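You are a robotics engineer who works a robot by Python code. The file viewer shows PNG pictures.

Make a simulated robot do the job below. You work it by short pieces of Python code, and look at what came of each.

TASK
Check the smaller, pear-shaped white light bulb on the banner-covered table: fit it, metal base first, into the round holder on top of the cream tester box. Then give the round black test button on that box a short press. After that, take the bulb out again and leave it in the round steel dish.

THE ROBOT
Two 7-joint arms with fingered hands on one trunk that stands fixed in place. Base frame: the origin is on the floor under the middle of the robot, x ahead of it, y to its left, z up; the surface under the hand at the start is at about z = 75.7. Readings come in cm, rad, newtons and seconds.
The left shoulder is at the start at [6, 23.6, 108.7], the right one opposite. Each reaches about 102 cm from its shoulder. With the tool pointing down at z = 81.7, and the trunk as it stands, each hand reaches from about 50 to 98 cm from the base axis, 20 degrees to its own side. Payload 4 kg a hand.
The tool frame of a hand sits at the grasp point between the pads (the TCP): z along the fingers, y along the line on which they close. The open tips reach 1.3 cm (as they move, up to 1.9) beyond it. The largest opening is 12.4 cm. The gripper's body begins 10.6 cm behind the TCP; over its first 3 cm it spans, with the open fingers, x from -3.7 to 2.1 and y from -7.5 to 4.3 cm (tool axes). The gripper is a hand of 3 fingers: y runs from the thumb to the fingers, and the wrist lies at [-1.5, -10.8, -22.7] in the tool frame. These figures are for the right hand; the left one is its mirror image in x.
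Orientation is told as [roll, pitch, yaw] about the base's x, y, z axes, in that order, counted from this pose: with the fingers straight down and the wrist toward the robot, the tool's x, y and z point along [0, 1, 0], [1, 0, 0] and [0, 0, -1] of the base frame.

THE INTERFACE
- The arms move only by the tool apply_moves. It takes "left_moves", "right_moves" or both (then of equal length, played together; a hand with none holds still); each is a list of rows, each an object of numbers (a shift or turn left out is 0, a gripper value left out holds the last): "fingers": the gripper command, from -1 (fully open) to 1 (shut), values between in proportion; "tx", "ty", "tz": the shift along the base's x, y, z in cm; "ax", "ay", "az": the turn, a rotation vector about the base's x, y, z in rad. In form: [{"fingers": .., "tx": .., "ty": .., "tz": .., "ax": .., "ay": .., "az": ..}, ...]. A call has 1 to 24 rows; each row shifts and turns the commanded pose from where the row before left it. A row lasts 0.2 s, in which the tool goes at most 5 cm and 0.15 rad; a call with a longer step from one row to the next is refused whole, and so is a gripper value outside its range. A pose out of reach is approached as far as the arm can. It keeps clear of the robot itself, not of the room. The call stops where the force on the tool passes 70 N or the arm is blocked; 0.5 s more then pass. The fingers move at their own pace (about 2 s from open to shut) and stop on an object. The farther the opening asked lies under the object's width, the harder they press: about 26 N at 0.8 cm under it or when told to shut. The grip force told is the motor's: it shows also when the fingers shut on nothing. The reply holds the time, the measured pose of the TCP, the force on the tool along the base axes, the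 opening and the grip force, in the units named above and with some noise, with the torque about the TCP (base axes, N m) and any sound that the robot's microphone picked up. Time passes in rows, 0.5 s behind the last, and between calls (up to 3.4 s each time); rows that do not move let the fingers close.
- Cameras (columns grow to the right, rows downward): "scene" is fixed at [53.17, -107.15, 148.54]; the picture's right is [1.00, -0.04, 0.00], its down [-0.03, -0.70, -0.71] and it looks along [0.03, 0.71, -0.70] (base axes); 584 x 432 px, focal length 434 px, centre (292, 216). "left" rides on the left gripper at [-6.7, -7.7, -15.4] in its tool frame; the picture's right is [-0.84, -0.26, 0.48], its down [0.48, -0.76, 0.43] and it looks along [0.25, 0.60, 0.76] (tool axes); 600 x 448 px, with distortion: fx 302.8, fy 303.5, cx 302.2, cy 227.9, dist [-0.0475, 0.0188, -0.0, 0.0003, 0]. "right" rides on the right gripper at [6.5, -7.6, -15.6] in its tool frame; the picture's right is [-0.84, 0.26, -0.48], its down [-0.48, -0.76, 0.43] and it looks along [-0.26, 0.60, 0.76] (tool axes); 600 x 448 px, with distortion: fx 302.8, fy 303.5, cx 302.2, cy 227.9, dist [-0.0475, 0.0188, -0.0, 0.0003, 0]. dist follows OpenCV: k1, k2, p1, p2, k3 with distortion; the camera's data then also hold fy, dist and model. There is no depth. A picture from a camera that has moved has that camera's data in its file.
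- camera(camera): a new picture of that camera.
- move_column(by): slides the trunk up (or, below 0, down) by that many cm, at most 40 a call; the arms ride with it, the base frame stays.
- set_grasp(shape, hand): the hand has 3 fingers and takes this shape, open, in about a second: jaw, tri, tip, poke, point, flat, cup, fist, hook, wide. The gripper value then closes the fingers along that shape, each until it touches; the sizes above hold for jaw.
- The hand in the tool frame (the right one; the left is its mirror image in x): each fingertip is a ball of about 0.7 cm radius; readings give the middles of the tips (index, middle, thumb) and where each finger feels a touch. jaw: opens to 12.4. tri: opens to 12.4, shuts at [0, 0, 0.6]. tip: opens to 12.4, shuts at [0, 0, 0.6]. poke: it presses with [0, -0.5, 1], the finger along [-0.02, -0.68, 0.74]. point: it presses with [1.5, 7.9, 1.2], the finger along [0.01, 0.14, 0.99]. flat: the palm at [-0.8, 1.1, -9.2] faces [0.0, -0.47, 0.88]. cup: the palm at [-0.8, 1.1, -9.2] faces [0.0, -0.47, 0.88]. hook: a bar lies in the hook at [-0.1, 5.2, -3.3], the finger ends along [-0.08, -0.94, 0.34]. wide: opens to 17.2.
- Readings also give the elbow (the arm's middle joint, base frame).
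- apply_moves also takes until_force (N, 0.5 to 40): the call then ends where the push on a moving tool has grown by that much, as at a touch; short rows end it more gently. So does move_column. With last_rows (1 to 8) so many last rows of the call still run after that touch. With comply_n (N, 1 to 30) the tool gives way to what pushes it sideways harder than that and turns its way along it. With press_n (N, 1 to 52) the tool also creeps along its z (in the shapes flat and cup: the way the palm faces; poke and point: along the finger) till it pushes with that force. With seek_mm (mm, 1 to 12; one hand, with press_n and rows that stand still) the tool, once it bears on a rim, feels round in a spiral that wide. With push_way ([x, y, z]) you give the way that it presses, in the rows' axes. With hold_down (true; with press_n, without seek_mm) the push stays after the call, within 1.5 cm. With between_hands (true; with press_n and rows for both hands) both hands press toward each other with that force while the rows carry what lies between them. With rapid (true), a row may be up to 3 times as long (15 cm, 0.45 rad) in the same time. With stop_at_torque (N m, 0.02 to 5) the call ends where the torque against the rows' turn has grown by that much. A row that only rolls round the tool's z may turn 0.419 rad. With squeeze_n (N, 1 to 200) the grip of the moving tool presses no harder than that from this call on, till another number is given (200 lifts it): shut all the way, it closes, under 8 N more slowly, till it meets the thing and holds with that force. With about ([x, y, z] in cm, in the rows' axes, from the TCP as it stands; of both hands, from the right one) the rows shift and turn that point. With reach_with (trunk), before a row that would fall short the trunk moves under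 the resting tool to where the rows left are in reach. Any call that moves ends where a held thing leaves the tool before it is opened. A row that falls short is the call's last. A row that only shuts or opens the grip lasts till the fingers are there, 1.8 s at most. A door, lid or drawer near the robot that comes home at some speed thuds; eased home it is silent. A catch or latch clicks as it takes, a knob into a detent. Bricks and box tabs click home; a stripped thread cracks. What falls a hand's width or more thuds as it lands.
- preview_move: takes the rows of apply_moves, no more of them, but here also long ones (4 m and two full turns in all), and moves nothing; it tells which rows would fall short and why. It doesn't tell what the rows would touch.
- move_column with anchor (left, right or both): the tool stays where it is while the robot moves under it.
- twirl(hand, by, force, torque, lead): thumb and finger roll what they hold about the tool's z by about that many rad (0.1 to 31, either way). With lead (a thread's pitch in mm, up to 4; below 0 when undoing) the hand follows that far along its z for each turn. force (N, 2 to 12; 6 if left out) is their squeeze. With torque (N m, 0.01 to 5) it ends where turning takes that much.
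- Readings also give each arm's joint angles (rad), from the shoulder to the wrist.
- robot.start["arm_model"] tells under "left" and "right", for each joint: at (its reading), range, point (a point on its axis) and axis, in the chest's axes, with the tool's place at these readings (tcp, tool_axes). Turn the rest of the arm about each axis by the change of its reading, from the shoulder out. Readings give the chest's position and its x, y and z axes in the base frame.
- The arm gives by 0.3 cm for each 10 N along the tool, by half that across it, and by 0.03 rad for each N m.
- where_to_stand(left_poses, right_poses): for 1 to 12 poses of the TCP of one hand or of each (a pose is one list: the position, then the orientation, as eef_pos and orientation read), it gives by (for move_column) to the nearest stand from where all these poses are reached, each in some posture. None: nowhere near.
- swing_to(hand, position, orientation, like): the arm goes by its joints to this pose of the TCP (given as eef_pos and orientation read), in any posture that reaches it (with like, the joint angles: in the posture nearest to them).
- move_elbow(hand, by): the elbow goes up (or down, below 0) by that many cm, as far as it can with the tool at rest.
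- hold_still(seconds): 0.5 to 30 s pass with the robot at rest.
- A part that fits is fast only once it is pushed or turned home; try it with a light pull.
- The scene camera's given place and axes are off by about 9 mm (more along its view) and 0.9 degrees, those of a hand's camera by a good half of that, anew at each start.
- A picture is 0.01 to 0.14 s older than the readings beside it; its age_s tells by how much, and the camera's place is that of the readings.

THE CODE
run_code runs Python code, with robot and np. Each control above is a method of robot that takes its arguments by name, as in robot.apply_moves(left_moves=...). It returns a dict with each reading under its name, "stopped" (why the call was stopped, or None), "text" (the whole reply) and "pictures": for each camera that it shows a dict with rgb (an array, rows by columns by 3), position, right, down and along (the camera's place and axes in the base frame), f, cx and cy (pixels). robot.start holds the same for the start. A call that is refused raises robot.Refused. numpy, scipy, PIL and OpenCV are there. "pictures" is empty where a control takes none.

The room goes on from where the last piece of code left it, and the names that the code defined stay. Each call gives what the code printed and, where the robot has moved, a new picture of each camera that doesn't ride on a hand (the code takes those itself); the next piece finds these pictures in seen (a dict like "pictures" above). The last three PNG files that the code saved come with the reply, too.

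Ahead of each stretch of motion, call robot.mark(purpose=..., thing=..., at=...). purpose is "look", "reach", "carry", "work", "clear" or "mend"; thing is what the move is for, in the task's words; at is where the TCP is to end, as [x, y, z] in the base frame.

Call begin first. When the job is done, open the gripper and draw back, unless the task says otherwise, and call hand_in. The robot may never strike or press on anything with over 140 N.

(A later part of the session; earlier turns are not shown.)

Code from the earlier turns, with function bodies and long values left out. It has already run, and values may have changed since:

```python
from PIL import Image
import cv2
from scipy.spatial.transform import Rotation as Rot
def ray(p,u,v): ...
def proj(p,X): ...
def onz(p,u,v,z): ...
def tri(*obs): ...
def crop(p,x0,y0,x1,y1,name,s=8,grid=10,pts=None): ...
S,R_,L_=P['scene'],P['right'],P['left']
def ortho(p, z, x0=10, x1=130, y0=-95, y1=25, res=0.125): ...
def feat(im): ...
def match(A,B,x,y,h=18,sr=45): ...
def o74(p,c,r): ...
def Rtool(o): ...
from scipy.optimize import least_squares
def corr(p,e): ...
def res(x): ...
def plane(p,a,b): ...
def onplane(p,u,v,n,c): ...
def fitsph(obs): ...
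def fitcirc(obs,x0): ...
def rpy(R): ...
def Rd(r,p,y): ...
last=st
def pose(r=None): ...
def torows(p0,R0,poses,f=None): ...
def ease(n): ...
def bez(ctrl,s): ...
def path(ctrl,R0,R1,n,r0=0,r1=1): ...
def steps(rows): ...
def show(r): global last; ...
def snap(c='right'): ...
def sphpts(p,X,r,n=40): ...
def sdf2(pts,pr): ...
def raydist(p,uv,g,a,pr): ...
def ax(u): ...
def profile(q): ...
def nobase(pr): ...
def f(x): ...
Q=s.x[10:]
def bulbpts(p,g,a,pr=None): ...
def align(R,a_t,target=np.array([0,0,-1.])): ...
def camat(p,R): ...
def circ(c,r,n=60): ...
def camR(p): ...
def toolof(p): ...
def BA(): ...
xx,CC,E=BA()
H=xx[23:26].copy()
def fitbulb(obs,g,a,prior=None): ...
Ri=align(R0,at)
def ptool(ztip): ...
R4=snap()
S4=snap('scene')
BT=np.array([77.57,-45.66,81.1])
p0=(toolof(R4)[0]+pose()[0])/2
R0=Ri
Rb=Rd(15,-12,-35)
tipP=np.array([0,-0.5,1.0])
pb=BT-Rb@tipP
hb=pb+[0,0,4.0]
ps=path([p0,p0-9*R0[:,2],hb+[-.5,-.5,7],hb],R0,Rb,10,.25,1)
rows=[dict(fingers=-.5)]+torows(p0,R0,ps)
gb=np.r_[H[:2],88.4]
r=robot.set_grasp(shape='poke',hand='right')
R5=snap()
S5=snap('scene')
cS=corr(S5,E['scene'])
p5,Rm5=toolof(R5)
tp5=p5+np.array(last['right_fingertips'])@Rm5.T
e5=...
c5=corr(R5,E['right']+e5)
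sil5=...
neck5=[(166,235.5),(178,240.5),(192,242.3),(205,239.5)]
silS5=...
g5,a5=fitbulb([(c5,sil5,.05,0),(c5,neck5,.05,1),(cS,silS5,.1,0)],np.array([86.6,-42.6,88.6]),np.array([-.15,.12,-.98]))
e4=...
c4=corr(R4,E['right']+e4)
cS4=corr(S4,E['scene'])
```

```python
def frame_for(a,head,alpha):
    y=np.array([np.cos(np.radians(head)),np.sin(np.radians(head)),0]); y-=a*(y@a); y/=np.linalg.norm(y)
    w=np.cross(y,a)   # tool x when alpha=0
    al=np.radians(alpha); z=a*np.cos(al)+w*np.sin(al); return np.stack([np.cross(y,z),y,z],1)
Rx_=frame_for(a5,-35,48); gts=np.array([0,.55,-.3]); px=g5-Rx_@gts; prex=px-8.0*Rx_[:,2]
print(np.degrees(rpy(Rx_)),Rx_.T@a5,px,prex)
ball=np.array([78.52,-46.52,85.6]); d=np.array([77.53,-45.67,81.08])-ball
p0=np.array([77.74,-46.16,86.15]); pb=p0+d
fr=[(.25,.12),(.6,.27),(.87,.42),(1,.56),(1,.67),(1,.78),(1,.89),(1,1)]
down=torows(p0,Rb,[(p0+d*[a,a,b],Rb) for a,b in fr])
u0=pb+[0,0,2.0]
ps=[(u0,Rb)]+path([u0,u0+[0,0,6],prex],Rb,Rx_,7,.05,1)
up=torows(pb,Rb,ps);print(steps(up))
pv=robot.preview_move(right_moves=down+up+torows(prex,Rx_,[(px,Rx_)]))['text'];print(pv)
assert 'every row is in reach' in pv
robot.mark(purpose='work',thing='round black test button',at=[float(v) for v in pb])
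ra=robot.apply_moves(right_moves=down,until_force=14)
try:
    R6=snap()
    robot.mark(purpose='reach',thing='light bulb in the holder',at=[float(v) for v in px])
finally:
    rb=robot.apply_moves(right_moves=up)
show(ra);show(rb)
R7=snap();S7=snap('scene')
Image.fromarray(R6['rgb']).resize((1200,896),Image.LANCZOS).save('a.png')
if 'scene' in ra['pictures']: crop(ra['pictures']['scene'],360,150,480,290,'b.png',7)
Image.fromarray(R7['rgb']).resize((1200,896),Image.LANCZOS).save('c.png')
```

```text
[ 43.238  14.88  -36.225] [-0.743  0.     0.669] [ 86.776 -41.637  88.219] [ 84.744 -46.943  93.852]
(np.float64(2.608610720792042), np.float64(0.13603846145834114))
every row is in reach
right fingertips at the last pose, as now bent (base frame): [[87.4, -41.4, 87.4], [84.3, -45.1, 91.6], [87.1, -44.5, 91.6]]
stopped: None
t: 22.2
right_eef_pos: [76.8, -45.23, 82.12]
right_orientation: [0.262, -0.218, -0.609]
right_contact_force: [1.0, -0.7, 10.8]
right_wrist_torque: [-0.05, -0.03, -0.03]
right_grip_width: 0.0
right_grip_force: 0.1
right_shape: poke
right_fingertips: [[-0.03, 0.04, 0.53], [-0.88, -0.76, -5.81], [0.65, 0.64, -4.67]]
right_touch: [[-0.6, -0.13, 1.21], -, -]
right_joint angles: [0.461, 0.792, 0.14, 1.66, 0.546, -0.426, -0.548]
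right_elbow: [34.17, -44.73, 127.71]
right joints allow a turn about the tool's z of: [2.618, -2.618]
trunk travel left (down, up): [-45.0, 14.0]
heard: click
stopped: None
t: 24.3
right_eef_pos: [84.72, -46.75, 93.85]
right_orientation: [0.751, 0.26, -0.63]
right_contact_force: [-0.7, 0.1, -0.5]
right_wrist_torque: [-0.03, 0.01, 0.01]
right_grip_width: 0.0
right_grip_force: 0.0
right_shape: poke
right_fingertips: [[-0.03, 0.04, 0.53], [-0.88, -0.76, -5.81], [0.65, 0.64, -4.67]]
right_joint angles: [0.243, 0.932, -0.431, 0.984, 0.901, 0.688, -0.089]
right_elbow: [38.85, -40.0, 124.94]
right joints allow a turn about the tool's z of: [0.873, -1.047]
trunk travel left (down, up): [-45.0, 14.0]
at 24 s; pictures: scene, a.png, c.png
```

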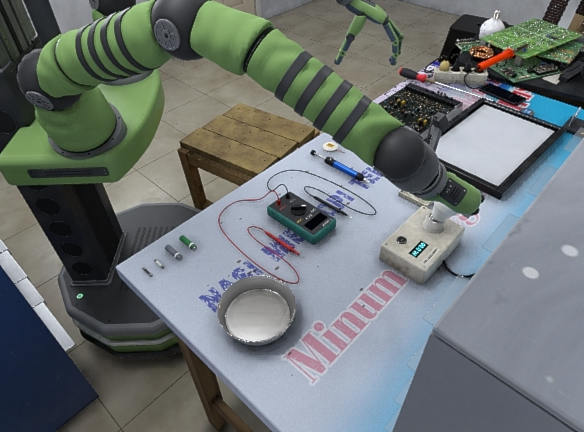

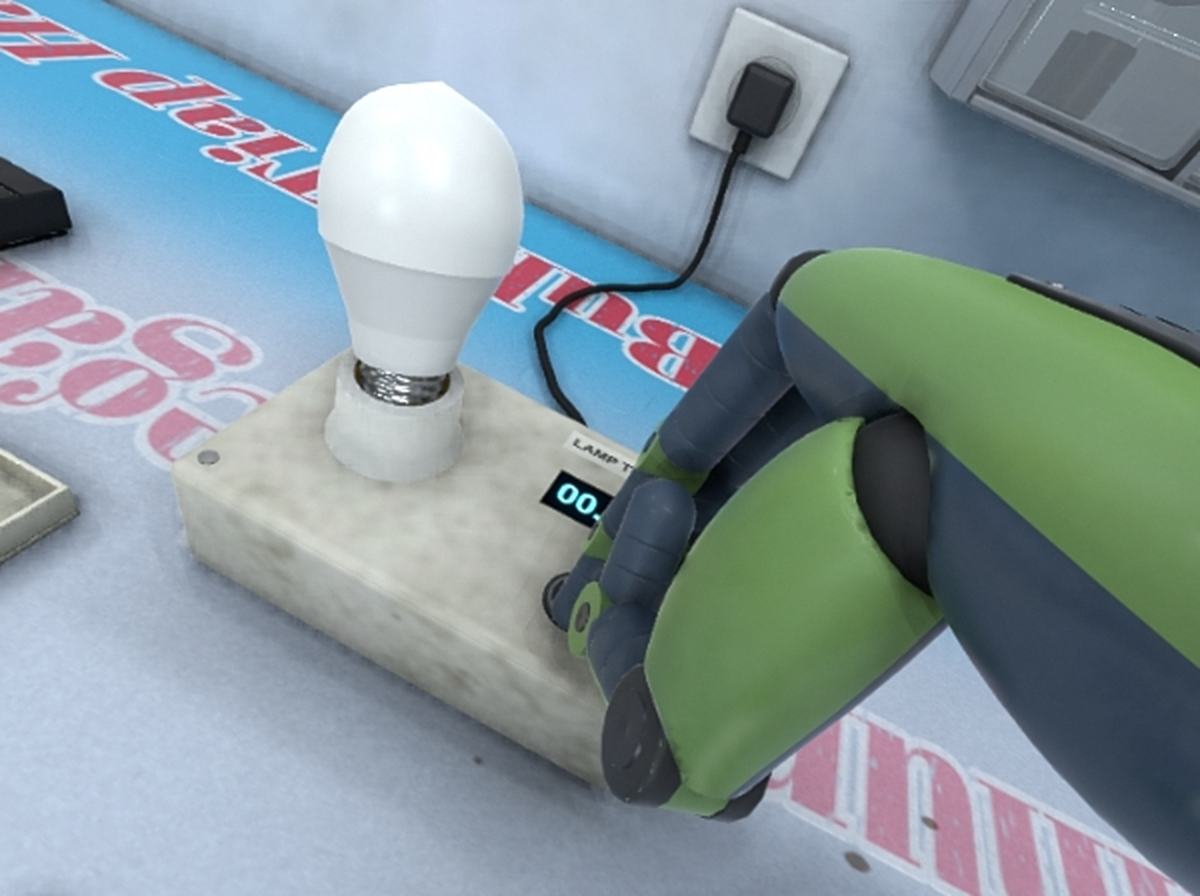

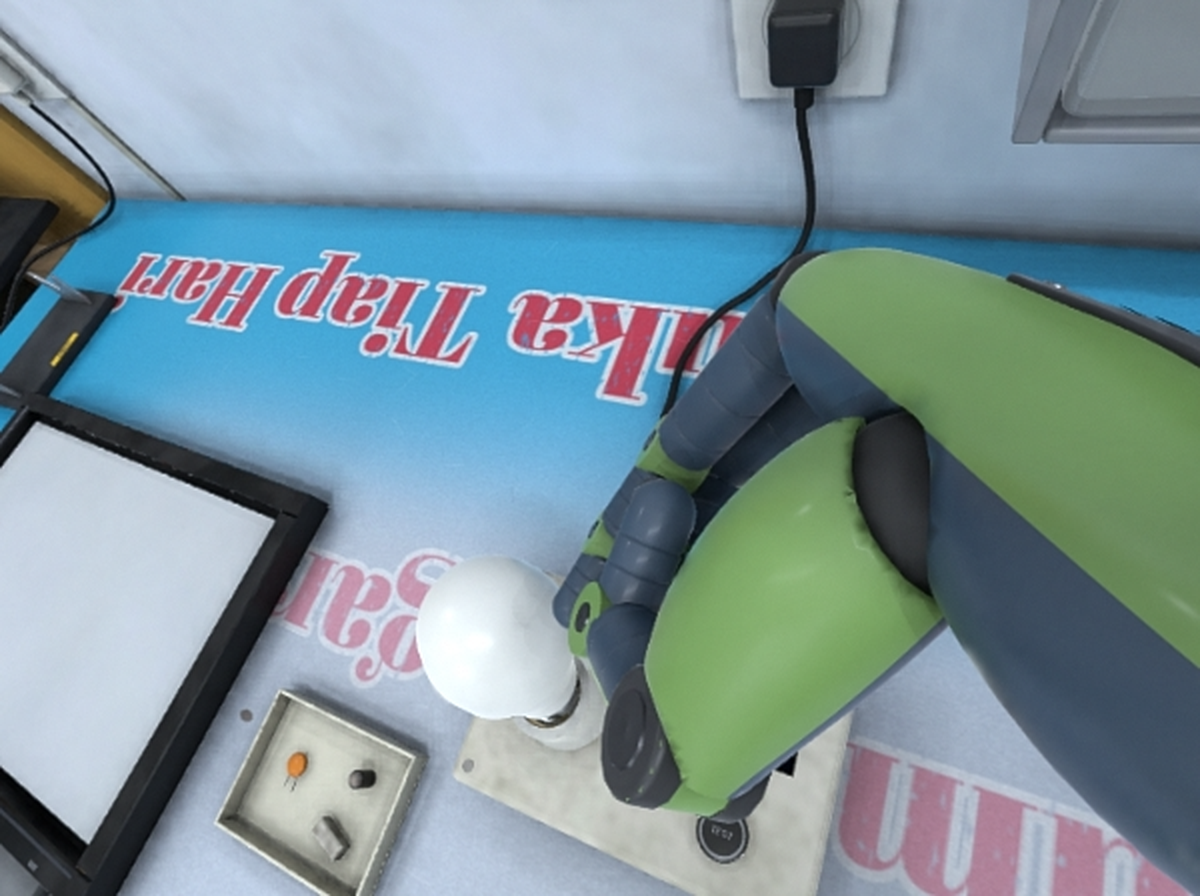

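```python
crop(S7,385,170,490,270,'a.png',9)
crop(S,385,170,490,270,'b.png',9)
e7=least_squares(lambda e: np.r_[(proj(corr(R7,E['right']+e),np.array([[84.788,-35.897,80.765],[77.54,-45.673,80.95]]))-[[234,382.3],[361,416.8]]).ravel()/.5,e/[.1,.1,.1,.002,.002,.002]],np.zeros(6)).x
c7=corr(R7,E['right']+e7);print(e7)
crop(c7,195,265,385,440,'c.png',5,pts=np.vstack([bulbpts(c7,g5,a5),proj(c7,circ(H,1.5)),proj(c7,circ(np.array([77.54,-45.673,80.95]),1.1)),proj(c7,np.array([[84.788,-35.897,80.765]]))]))
p6,Rm6=pose(ra);print('ball at press',p6+Rm6@np.array(ra['right_fingertips'][0]),toolof(R6)[0])
```

```text
[ 0.046 -0.018  0.018  0.    -0.    -0.001]
ball at press [ 76.986 -45.228  81.621] [ 76.745 -45.276  81.974]
at 24 s; pictures: a.png, b.png, c.png
```

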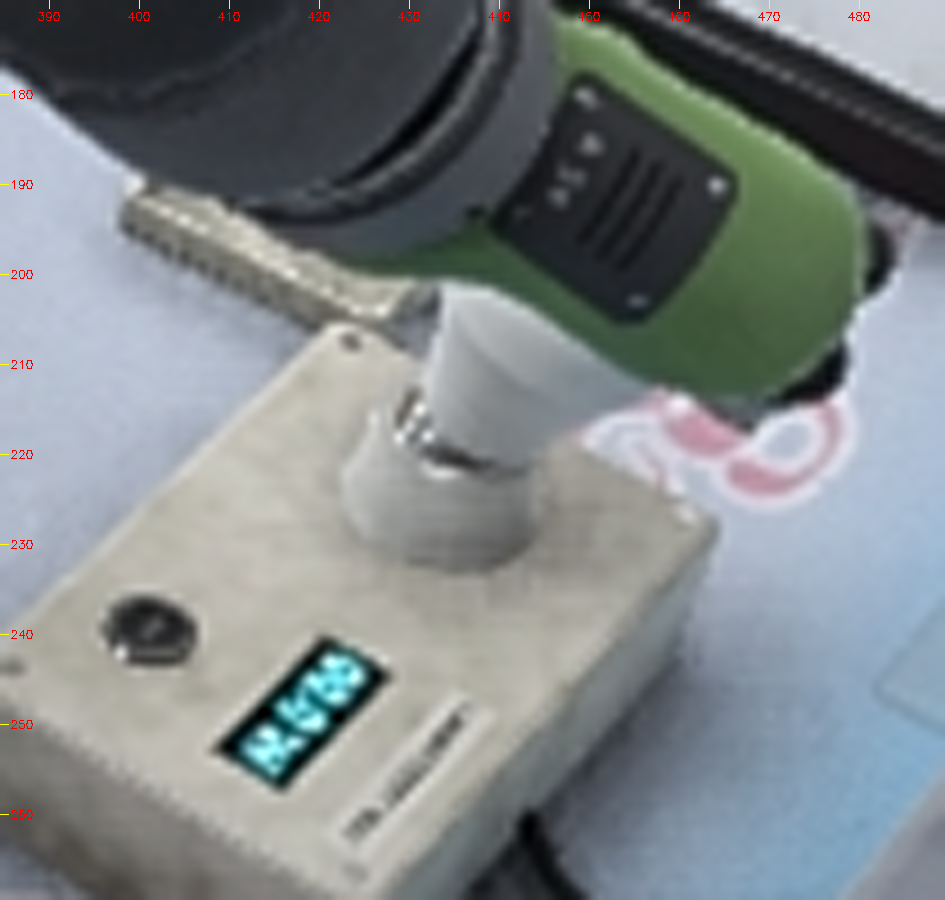

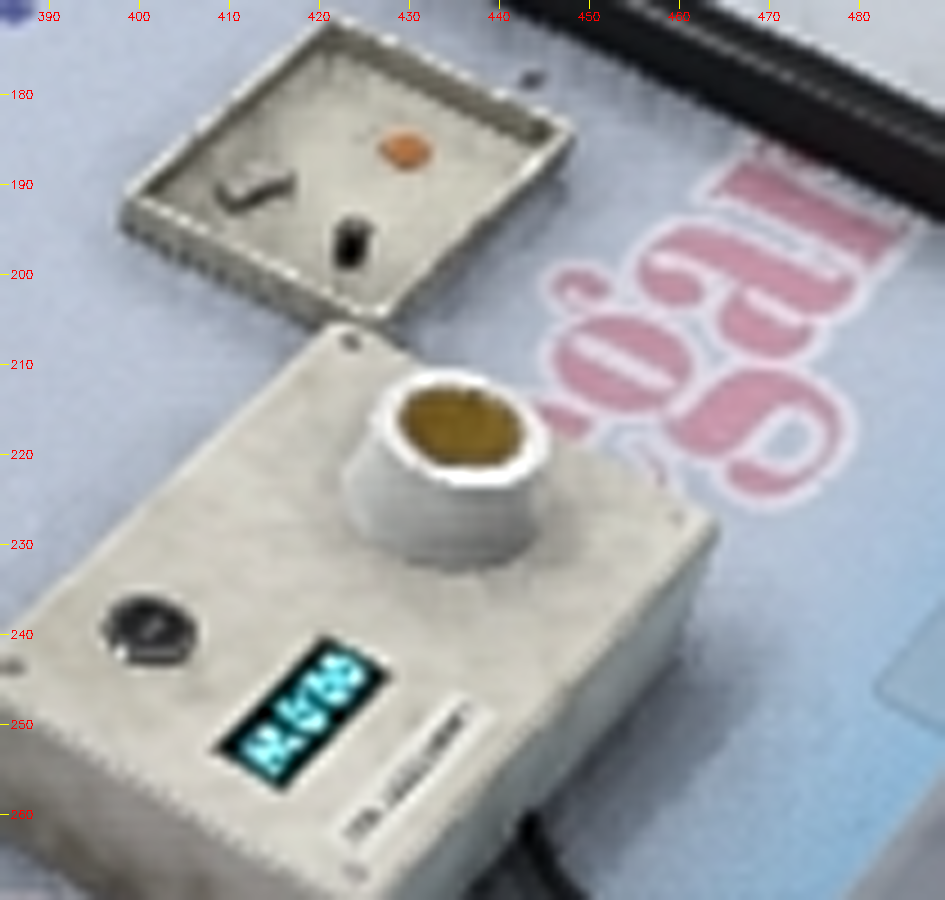

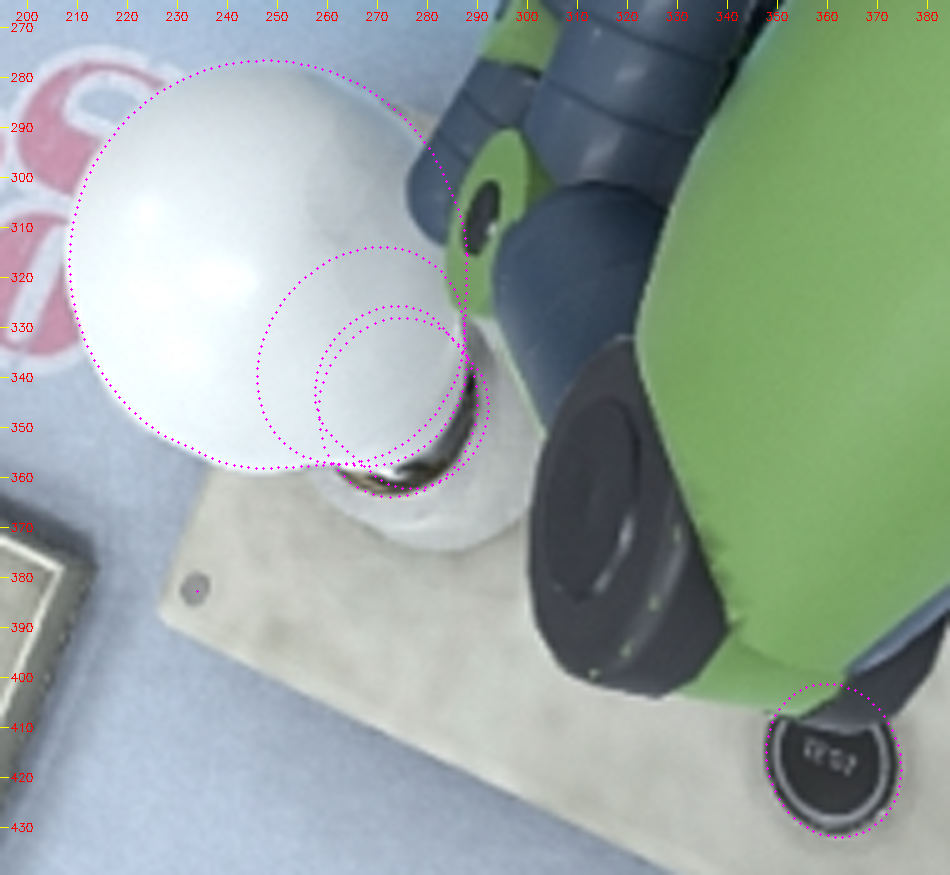

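```python
robot.mark(purpose='reach',thing='light bulb in the holder',at=[float(v) for v in px])
r=robot.set_grasp(shape='jaw',hand='right');show(r)
p0=(pose()[0]+toolof(R7)[0]+pose(rb)[0])/3; print(p0,prex)
assert r['right_grip_width']>9
rows=torows(p0,Rx_,path([p0,px],Rx_,Rx_,6),[-.8,-.65,-.55,-.5,-.5,-.45])+[dict(fingers=-.45),dict(fingers=1.0)]
r=robot.apply_moves(right_moves=rows,squeeze_n=14);show(r);print(px)
R8=snap();S8=snap('scene')
crop(R8,200,220,480,448,'a.png',4,20)
crop(S8,400,160,490,250,'b.png',10)
```

```text
stopped: None
t: 25.2
right_eef_pos: [84.72, -46.75, 93.82]
right_orientation: [0.754, 0.257, -0.628]
right_contact_force: [1.0, -0.9, 0.0]
right_wrist_torque: [-0.01, -0.01, 0.01]
right_grip_width: 11.84
right_grip_force: 0.1
right_shape: jaw
right_fingertips: [[0.6, 6.66, 0.51], [-1.0, 6.12, 0.52], [-0.04, -6.62, 0.35]]
right_joint angles: [0.243, 0.932, -0.428, 0.986, 0.902, 0.686, -0.093]
right_elbow: [38.49, -40.05, 124.97]
trunk travel left (down, up): [-45.0, 14.0]
[ 84.734 -46.734  93.734] [ 84.744 -46.943  93.852]
stopped: None
t: 28.8
right_eef_pos: [86.63, -41.8, 88.12]
right_orientation: [0.754, 0.257, -0.628]
right_contact_force: [-0.1, -0.1, 0.0]
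right_mean force: [0.29, -0.15, -0.16]
right_wrist_torque: [-0.01, -0.01, -0.01]
right_grip_width: 6.35
right_grip_force: 14.5
right_shape: jaw
right_fingertips: [[0.83, 3.77, 0.51], [-0.89, 3.73, 0.51], [0.03, -3.98, 0.65]]
right_touch: [[0.68, 3.32, 0.36], [-0.75, 3.41, 0.41], [0.24, -1.91, -1.39]]
right_joint angles: [0.218, 1.007, -0.37, 1.018, 0.935, 0.56, -0.131]
right_elbow: [40.33, -38.33, 122.76]
right joints allow a turn about the tool's z of: [0.873, -1.222]
trunk travel left (down, up): [-45.0, 14.0]
[ 86.776 -41.637  88.219]
at 29 s; pictures: scene, a.png, b.png
```

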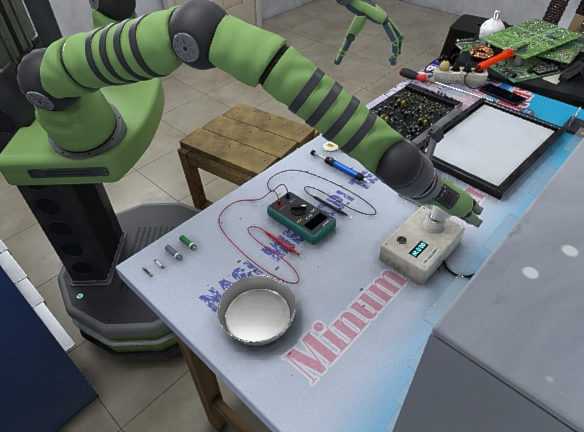

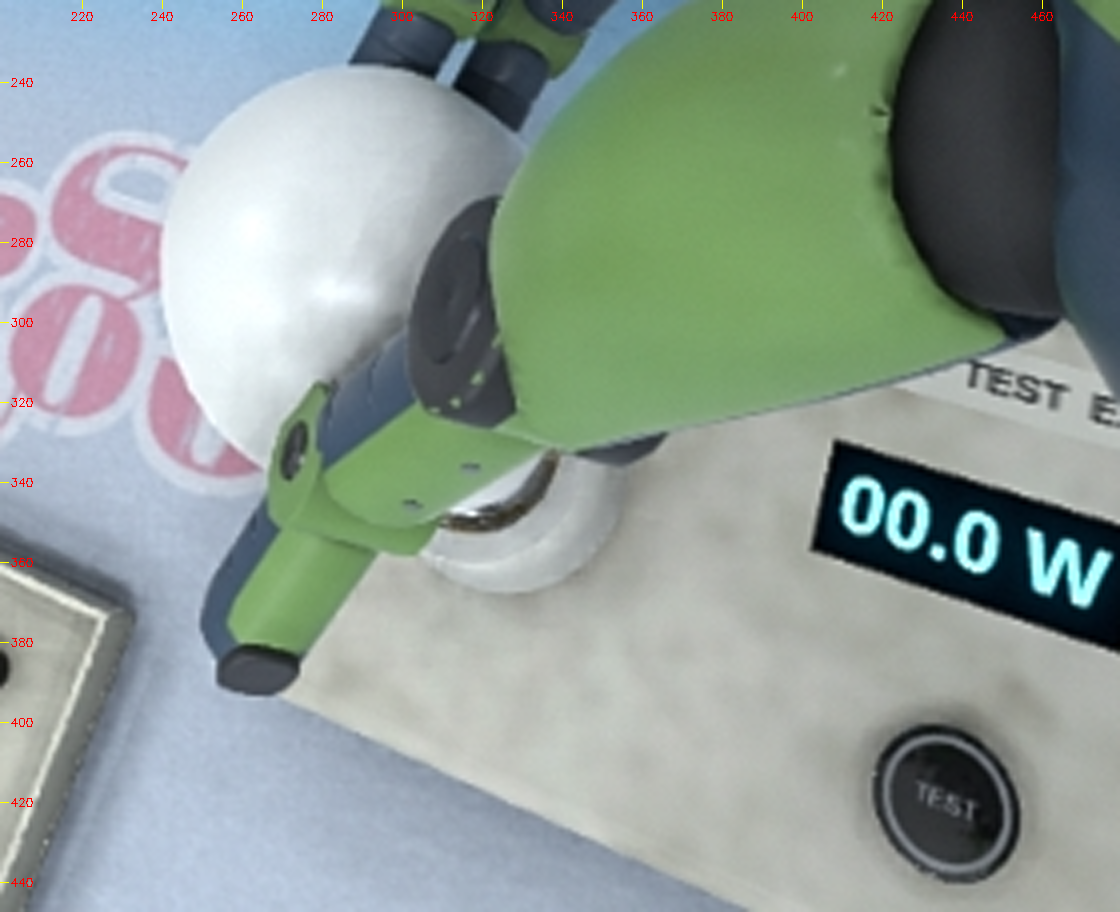

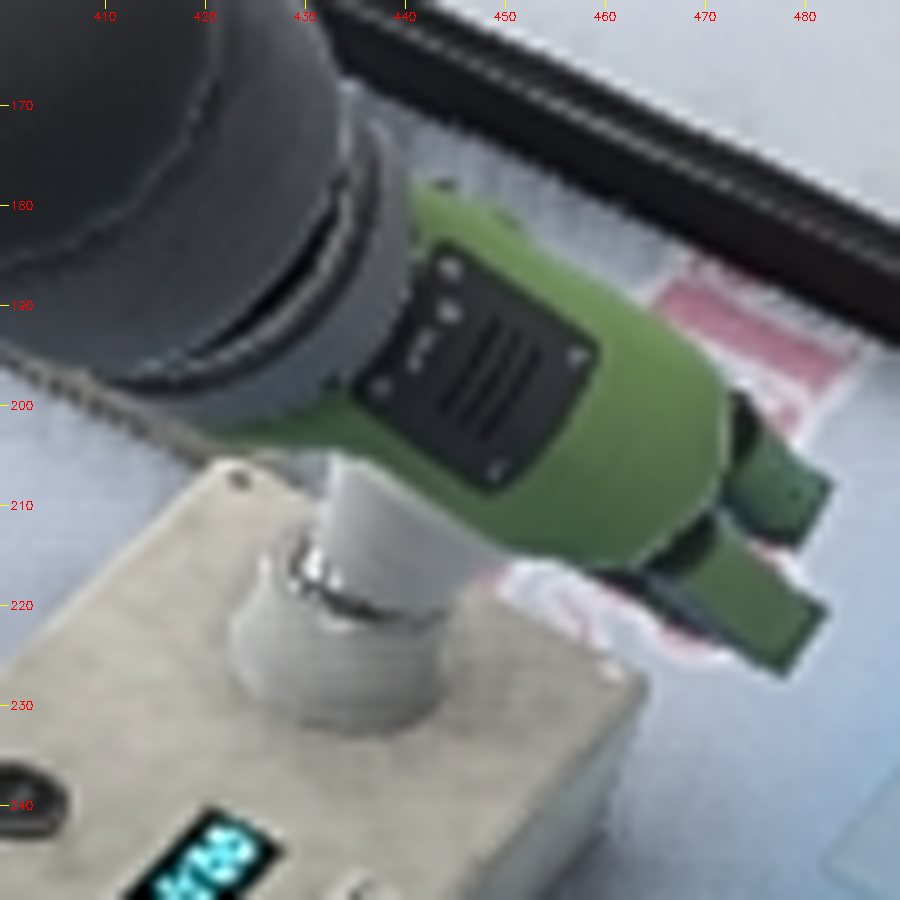

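```python
KP={'A':np.array([84.788,-35.897,80.765]),'B':np.array([74.037,-46.615,80.789]),'C':np.array([80.561,-53.096,80.743]),'btn':np.array([77.54,-45.673,80.95])}
def fixcam(p,d):
    X=np.array([KP[k] for k in d]);uv=np.array(list(d.values()))
    e=least_squares(lambda e: np.r_[(proj(corr(p,E['right']+e),X)-uv).ravel()/.5,e/[.1,.1,.1,.002,.002,.002]],np.zeros(6)).x
    print('cam fix',e); return corr(p,E['right']+e),e
def edges(p,pts,g,a,w=4,sign=None):
    # refine predicted outline points along the outline's normal by the strongest gradient
    from scipy.ndimage import map_coordinates,gaussian_filter
    im=p['rgb'].astype(float); c=proj(p,g)[0]; out=[]
    for uv in pts:
        n=(np.array(uv)-c);n/=np.linalg.norm(n);t=np.arange(-w,w+.01,.1)
        v=np.stack([map_coordinates(gaussian_filter(im[...,k],.7),[uv[1]+t*n[1],uv[0]+t*n[0]],order=3) for k in range(3)],1)
        gr=np.linalg.norm(np.gradient(v,axis=0),axis=1); out.append(tuple(np.array(uv)+n*t[gr.argmax()]))
    return out
c8,e8=fixcam(R8,{'btn':(435.8,420)}); cS=corr(S8,E['scene'])
dome8=edges(c8,[(292,235.5),(275,238.3),(260,246),(249,258),(242,272),(239.7,285),(241.5,303),(250,321),(260,332.5),(308,238.7),(322,247)],g5,a5,3)
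g8,a8=fitbulb([(c8,dome8,.04,0),(c8,[(314,347.7),(323,345),(331,338),(334.5,333)],.06,1),(cS,[(432.3,206),(431.7,211),(431.4,214.5),(449,216),(445.5,219.5)],.1,0)],g5,a5)
print(g8,a8,np.degrees(np.arccos(-a8[2])),'tip',g8+Q[-1]*a8,'shoulder',g8+Q[-2]*a8)
print(toolof(R8)[0],pose()[0])
crop(c8,230,225,370,380,'a.png',6,pts=np.vstack([bulbpts(c8,g8,a8),proj(c8,circ(H,1.5))]))
crop(cS,410,180,475,240,'b.png',13,pts=bulbpts(cS,g8,a8))
```

```text
cam fix [ 0.034  0.054 -0.051 -0.001  0.     0.   ]
cost 10.101196233533486 [ 0.3 -0.4 -0.5  2.8 -0.5 -0.9 -1.1 -0.2  0.6 -0.1 -0.5  1.   0.5 -0.3
 -0.3  0.6 -0.5 -1.4 -1.9  1.  -0.1  0.2  0.   0.2  0.1]
[ 87.064 -42.034  88.301] [-0.27   0.065 -0.961] 16.09509507156624 tip [ 85.025 -41.544  81.034] shoulder [ 85.292 -41.608  81.986]
[ 86.675 -41.781  88.016] [ 86.63 -41.8   88.12]
at 29 s; pictures: a.png, b.png
```

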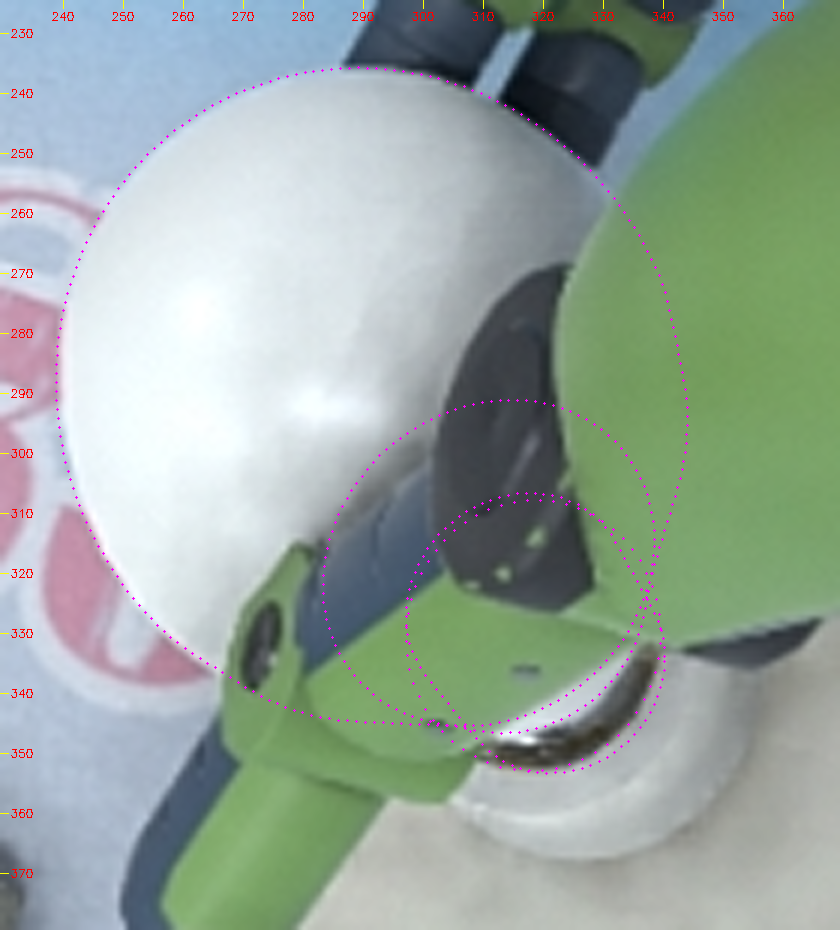

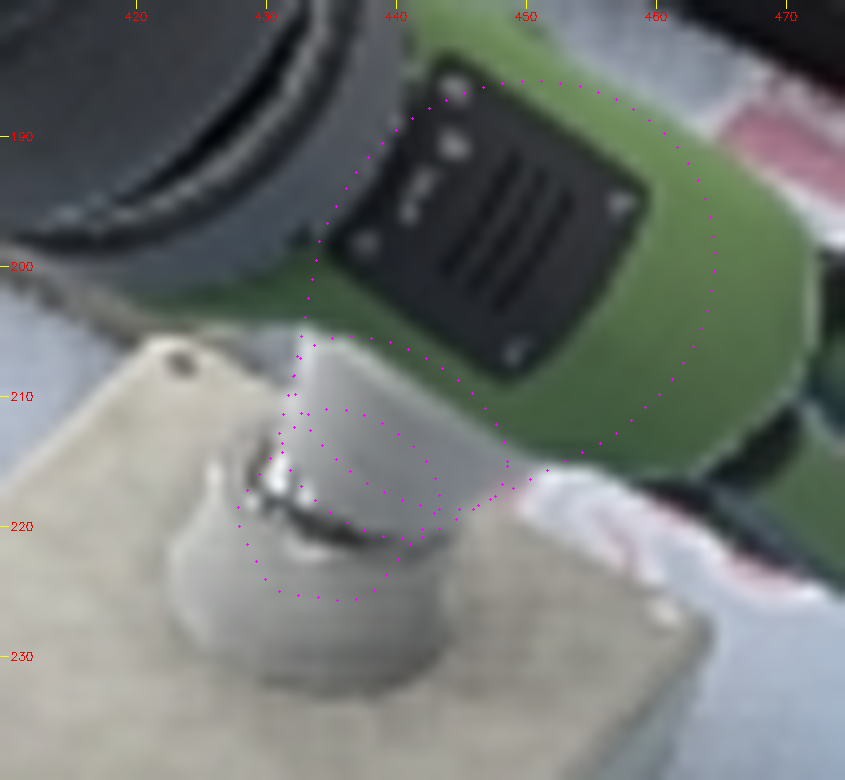

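```python
p0=np.array([86.66,-41.78,88.08]); R0=Rx_
a8=(a8+a5)/2;a8/=np.linalg.norm(a8)
gt=R0.T@(g8-p0); at=R0.T@a8; print(gt,at)
Ru=align(R0,at); tt=gt+Q[-1]*at
t0=p0+R0@tt; t1=np.r_[H[:2],81.05]
w=Rot.from_matrix(Ru@R0.T).as_rotvec(); ps=[]
for s_ in ease(6):
    R=Rot.from_rotvec(w*s_).as_matrix()@R0; ps.append((t0+(t1-t0)*s_-R@tt,R))
pu=ps[-1][0]
ps+=[(pu-[0,0,d],Ru) for d in(.12,.24,.36,.48)]
robot.mark(purpose='mend',thing='light bulb leaning in the holder',at=[float(v) for v in pu-[0,0,.15]])
r=robot.apply_moves(right_moves=torows(p0,R0,ps),until_force=6);show(r);print(pu,rpy(Ru))
R9=snap();S9=snap('scene');print(toolof(R9)[0])
crop(R9,200,220,480,448,'a.png',4,20)
cS=corr(S9,E['scene'])
crop(cS,410,180,475,240,'b.png',13,pts=bulbpts(cS,np.r_[H[:2],80.9+Q[-1]],np.array([0,0,-1.])))
```

```text
[ 0.255  0.403 -0.222] [-0.751 -0.     0.66 ]
stopped: None
t: 31.2
right_eef_pos: [85.31, -41.36, 88.14]
right_orientation: [0.847, -0.004, -0.618]
right_contact_force: [-0.1, 0.3, 1.4]
right_wrist_torque: [-0.01, 0.02, 0.01]
right_grip_width: 6.26
right_grip_force: 14.1
right_shape: jaw
right_fingertips: [[0.76, 3.69, 0.59], [-0.89, 3.73, 0.51], [0.03, -3.98, 0.65]]
right_touch: [[0.72, 3.35, 0.54], [-0.94, 3.33, 0.39], [0.27, -1.88, -1.42]]
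right_joint angles: [0.649, 0.929, 0.391, 1.319, 1.456, 0.106, -1.243]
right_elbow: [33.89, -48.73, 121.7]
right joints allow a turn about the tool's z of: [0.0, -1.396]
trunk travel left (down, up): [-45.0, 14.0]
heard: click
[ 85.144 -41.44   88.276] [ 0.85 -0.   -0.62]
[ 85.458 -41.478  87.903]
at 31 s; pictures: scene, a.png, b.png
```

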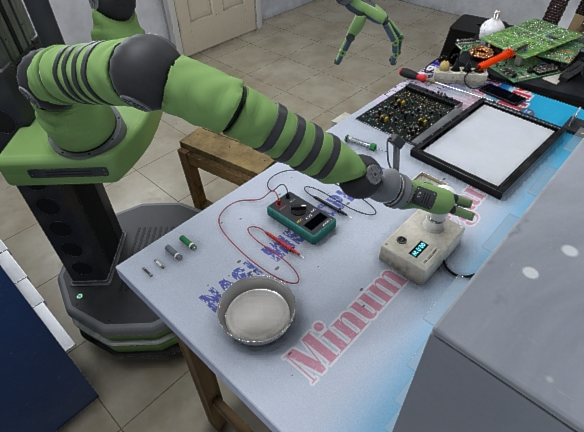

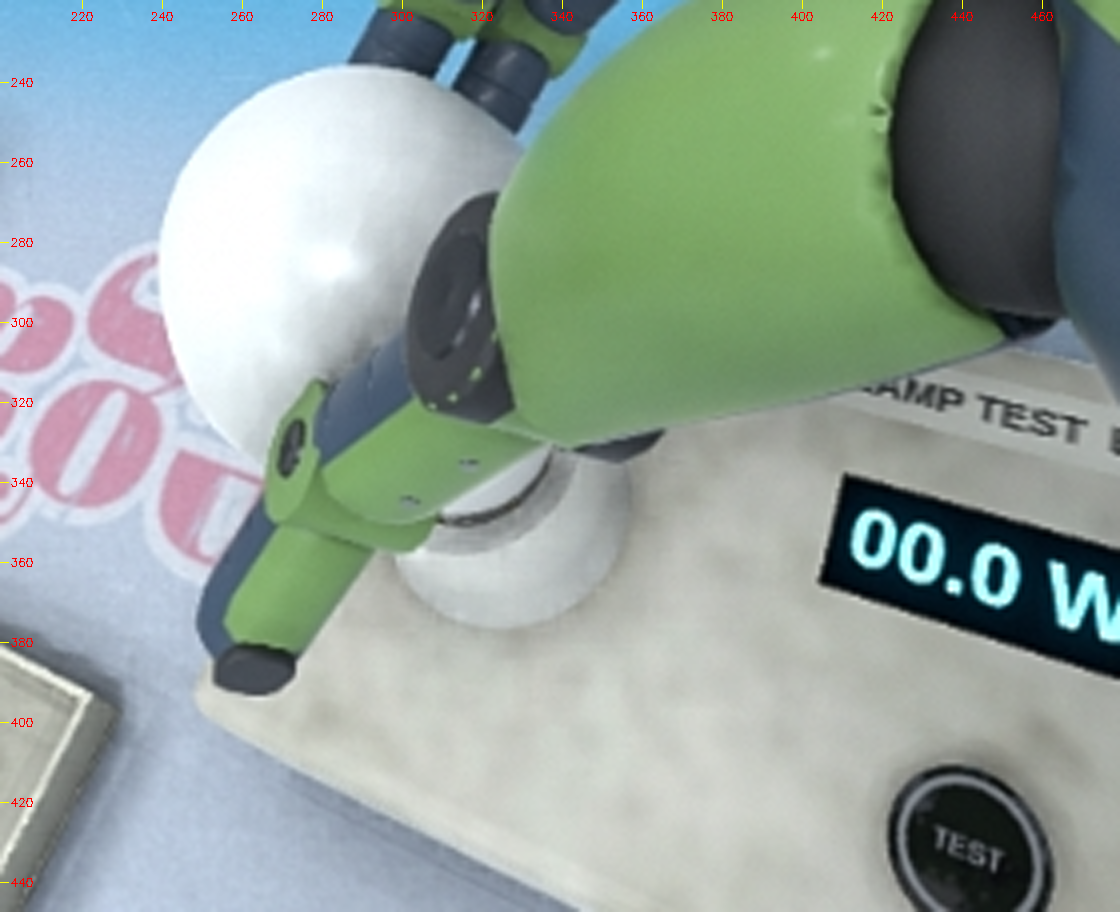

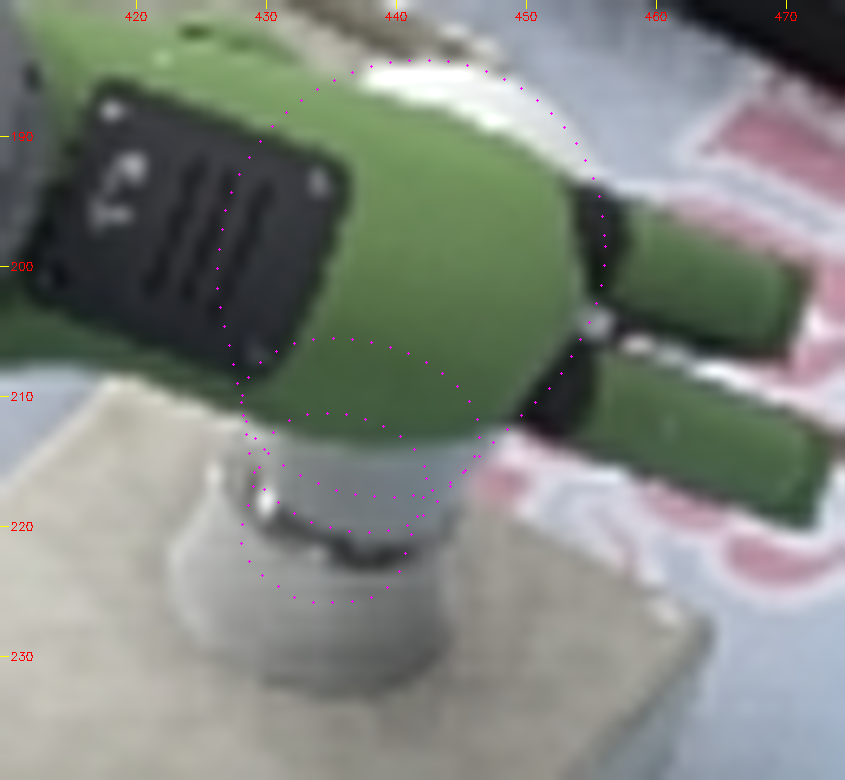

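```python
robot.mark(purpose='mend',thing='light bulb, press home in the holder',at=[85.3,-41.45,87.8])
r=robot.apply_moves(right_moves=[dict(tz=-.1),dict(tz=-.1),dict(tz=-.1),dict(tz=0),dict(tz=0),dict(tz=0)],until_force=7);show(r)
R10=snap();S10=snap('scene');print(toolof(R10)[0])
def shift(A,B,box):
    x0,y0,x1,y1=box
    a=cv2.cvtColor(A['rgb'],cv2.COLOR_RGB2GRAY).astype(np.float32);b=cv2.cvtColor(B['rgb'],cv2.COLOR_RGB2GRAY).astype(np.float32)
    W=np.array([[1,0,x0],[0,1,y0]],np.float32)
    cc,W=cv2.findTransformECC(a[y0:y1,x0:x1],b,W,cv2.MOTION_TRANSLATION,(3,100,1e-6),None,3)
    return np.round([W[0,2]-x0,W[1,2]-y0,cc],2)
print('display',shift(R9,R10,(400,335,470,395)),'button',shift(R9,R10,(415,405,468,445)),'dome',shift(R9,R10,(262,232,312,252)),'scene hand',shift(S9,S10,(410,183,440,210)))
c9,e9=fixcam(R9,{'btn':(442,433)})
print(proj(c9,KP['btn']+[0,0,.1])-proj(c9,KP['btn']))
crop(R10,200,220,480,448,'a.png',4,20)
```

```text
stopped: None
t: 32.5
right_eef_pos: [85.3, -41.52, 87.96]
right_orientation: [0.847, -0.006, -0.618]
right_contact_force: [-0.7, 0.2, 5.5]
right_mean force: [0.15, -0.4, 5.41]
right_wrist_torque: [-0.06, -0.02, -0.03]
right_grip_width: 6.27
right_grip_force: 13.7
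right_shape: jaw
right_fingertips: [[0.9, 3.75, 0.47], [-0.89, 3.73, 0.51], [0.11, -3.91, 0.69]]
right_touch: [[0.8, 3.22, 0.36], [-0.78, 3.4, 0.4], [0.26, -1.91, -1.45]]
right_joint angles: [0.661, 0.934, 0.408, 1.319, 1.466, 0.101, -1.265]
right_elbow: [33.9, -49.1, 121.58]
right joints allow a turn about the tool's z of: [0.0, -1.396]
trunk travel left (down, up): [-45.0, 14.0]
[ 85.287 -41.47   87.781]
display [-1.73 -0.58  1.  ] button [-1.92 -0.47  1.  ] dome [-0.16 -0.35  1.  ] scene hand [-0.43  0.74  0.99]
cam fix [ 0.006  0.055 -0.042 -0.001  0.     0.   ]
[[ 0.061 -0.285]]
at 33 s; pictures: scene, a.png
```

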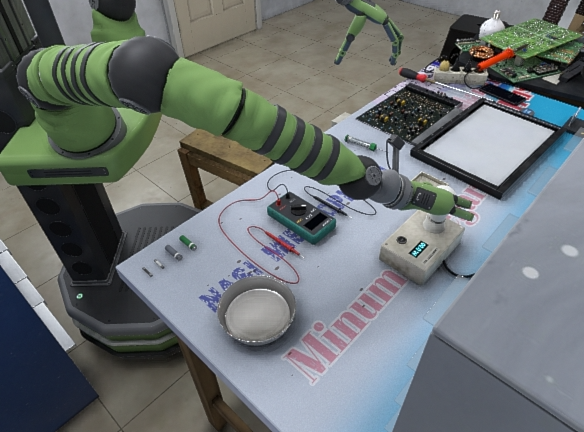

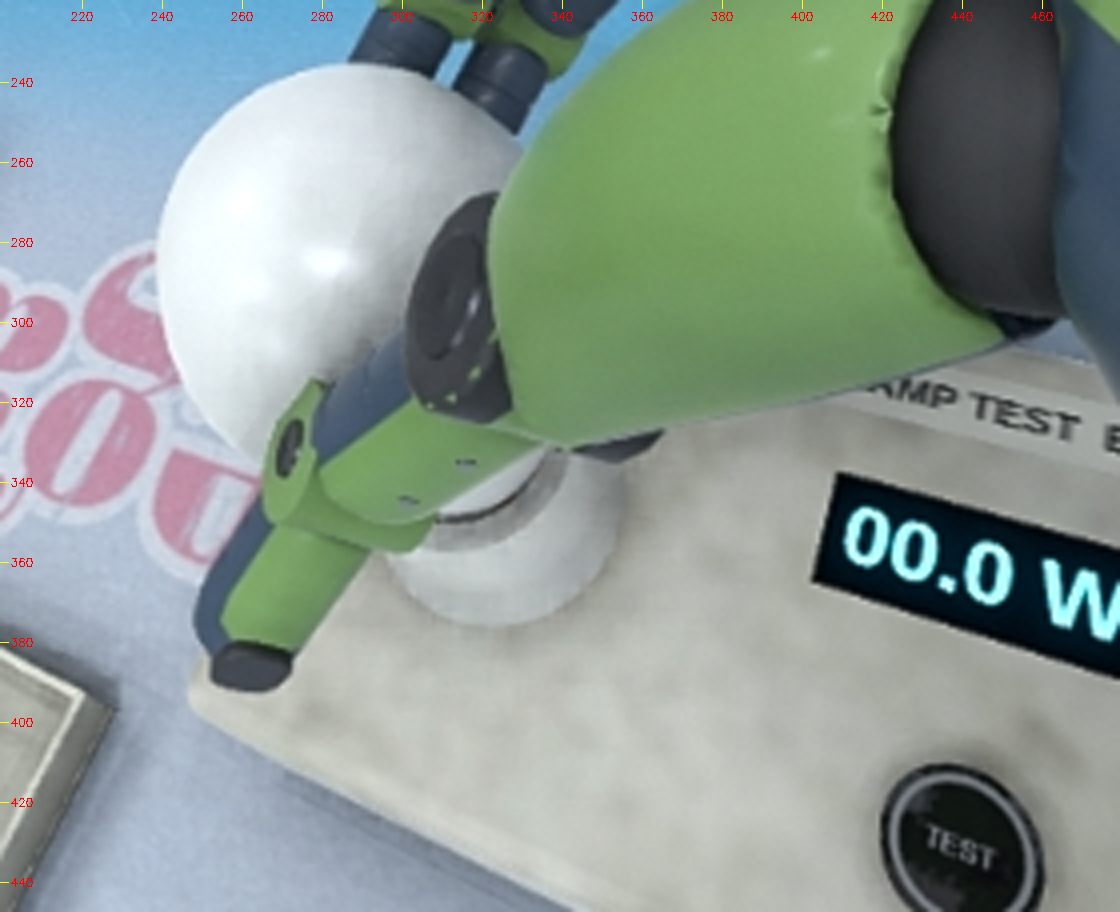

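```python
robot.mark(purpose='clear',thing='light bulb upright in the holder',at=[85.3,-41.45,88.1])
r=robot.apply_moves(right_moves=[dict(tz=.16,fingers=1.),dict(tz=.16,fingers=1.),dict(fingers=1.),dict(fingers=1.),dict(fingers=1.)],squeeze_n=1.5);show(r)
R11=snap();S11=snap('scene');print(toolof(R11)[0])
print('display',shift(R9,R11,(400,335,470,395)),'dome',shift(R9,R11,(262,232,312,252)))
crop(R11,230,220,380,400,'a.png',5,10)
crop(S11,410,175,475,240,'b.png',13)
```

```text
stopped: None
t: 33.8
right_eef_pos: [85.17, -41.51, 88.08]
right_orientation: [0.845, -0.003, -0.619]
right_contact_force: [-0.1, 0.1, 1.7]
right_mean force: [0.06, -0.43, 2.29]
right_wrist_torque: [0.0, -0.03, -0.02]
right_grip_width: 6.5
right_grip_force: 1.7
right_shape: jaw
right_fingertips: [[0.89, 3.81, 0.5], [-0.88, 3.95, 0.51], [-0.04, -4.25, 0.59]]
right_touch: [[0.72, 3.34, 0.38], [-0.8, 3.29, 0.39], [0.28, -2.0, -1.4]]
right_joint angles: [0.658, 0.929, 0.403, 1.323, 1.463, 0.101, -1.255]
right_elbow: [33.92, -49.12, 121.66]
right joints allow a turn about the tool's z of: [0.0, -1.396]
trunk travel left (down, up): [-45.0, 14.0]
[ 85.126 -41.576  87.973]
display [-1.52 -1.4   1.  ] dome [-0.02  0.19  1.  ]
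at 34 s; pictures: scene, a.png, b.png
```

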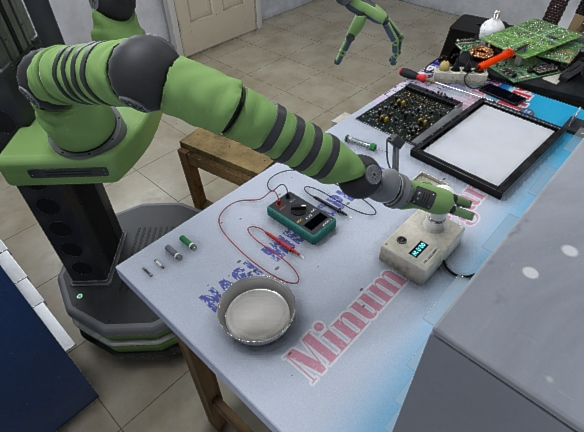

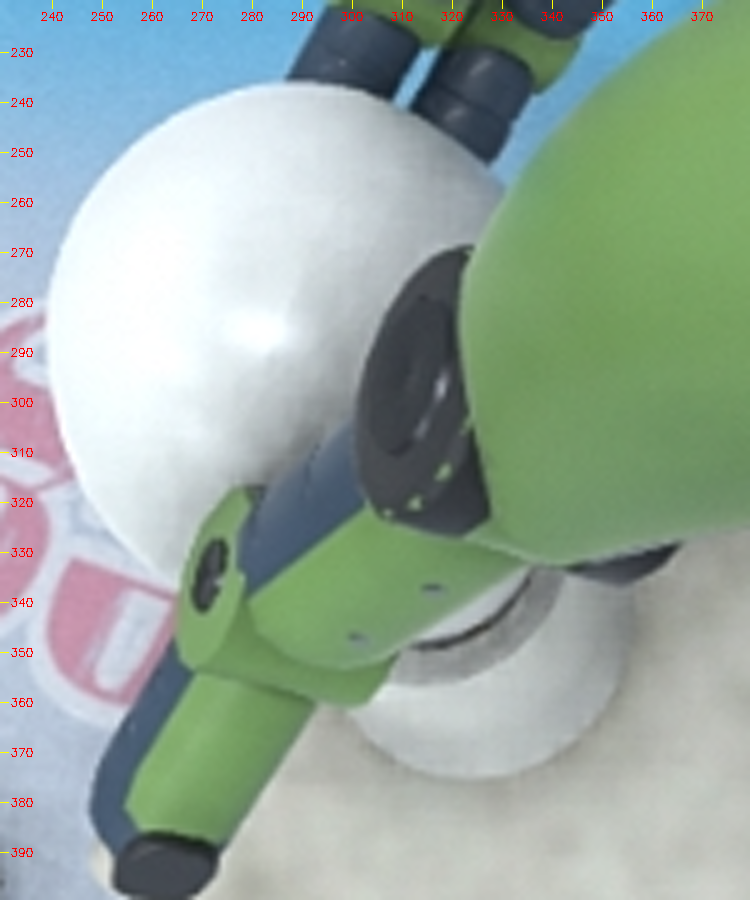

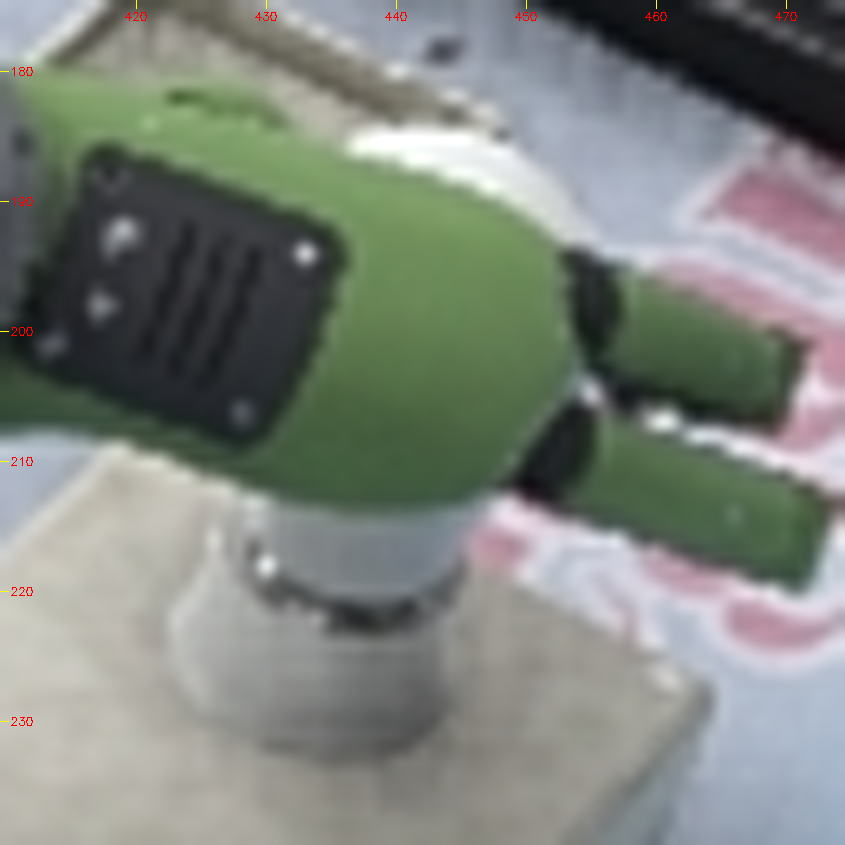

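```python
sb=shift(R9,R11,(415,405,468,445)); c11,e11=fixcam(R11,{'btn':(442+sb[0],433+sb[1])}); cS=corr(S11,E['scene'])
gU=np.r_[H[:2],80.9+Q[-1]];aU=np.array([0,0,-1.])
dome=edges(c11,[(292,235.7),(275,238.3),(260,246),(249,258),(242,272),(239.3,285),(241.5,303),(250,321),(260,332.5),(308,238.7),(322,247)],gU,aU,1.5)
g11,a11=fitbulb([(c11,dome,.04,0),(c11,[(313,348.7),(322,346),(330,339.7),(334.5,334)],.05,1),(cS,[(438,184.7),(443,184.2),(448,185.5),(452,188.7),(429.6,214.5),(446.8,213.7),(445,217)],.1,0)],gU,aU)
print(g11,a11,np.degrees(np.arccos(-a11[2])),'tip',g11+Q[-1]*a11,H)
crop(c11,230,225,370,385,'a.png',6,pts=np.vstack([bulbpts(c11,g11,a11),proj(c11,circ(H,1.5)),proj(c11,circ(H,2.05))]))
crop(cS,410,175,475,240,'b.png',13,pts=bulbpts(cS,g11,a11))
```

```text
cam fix [-0.109 -0.028  0.072  0.001 -0.001  0.   ]
cost 5.452936619108793 [ 0.4 -0.2 -0.2  0.2  0.3  0.3 -0.5  0.3 -1.3 -0.1 -0.8  0.6  0.  -0.3
  0.5  0.7  0.2 -0.3 -1.2 -1.4 -1.5  0.8  0.3  0.  -0.1 -0.   0.2]
[ 85.611 -41.673  88.406] [-0.018  0.005 -1.   ] 1.0793843800396161 tip [ 85.473 -41.638  80.843] [ 85.473 -41.673  83.37 ]
at 34 s; pictures: a.png, b.png
```

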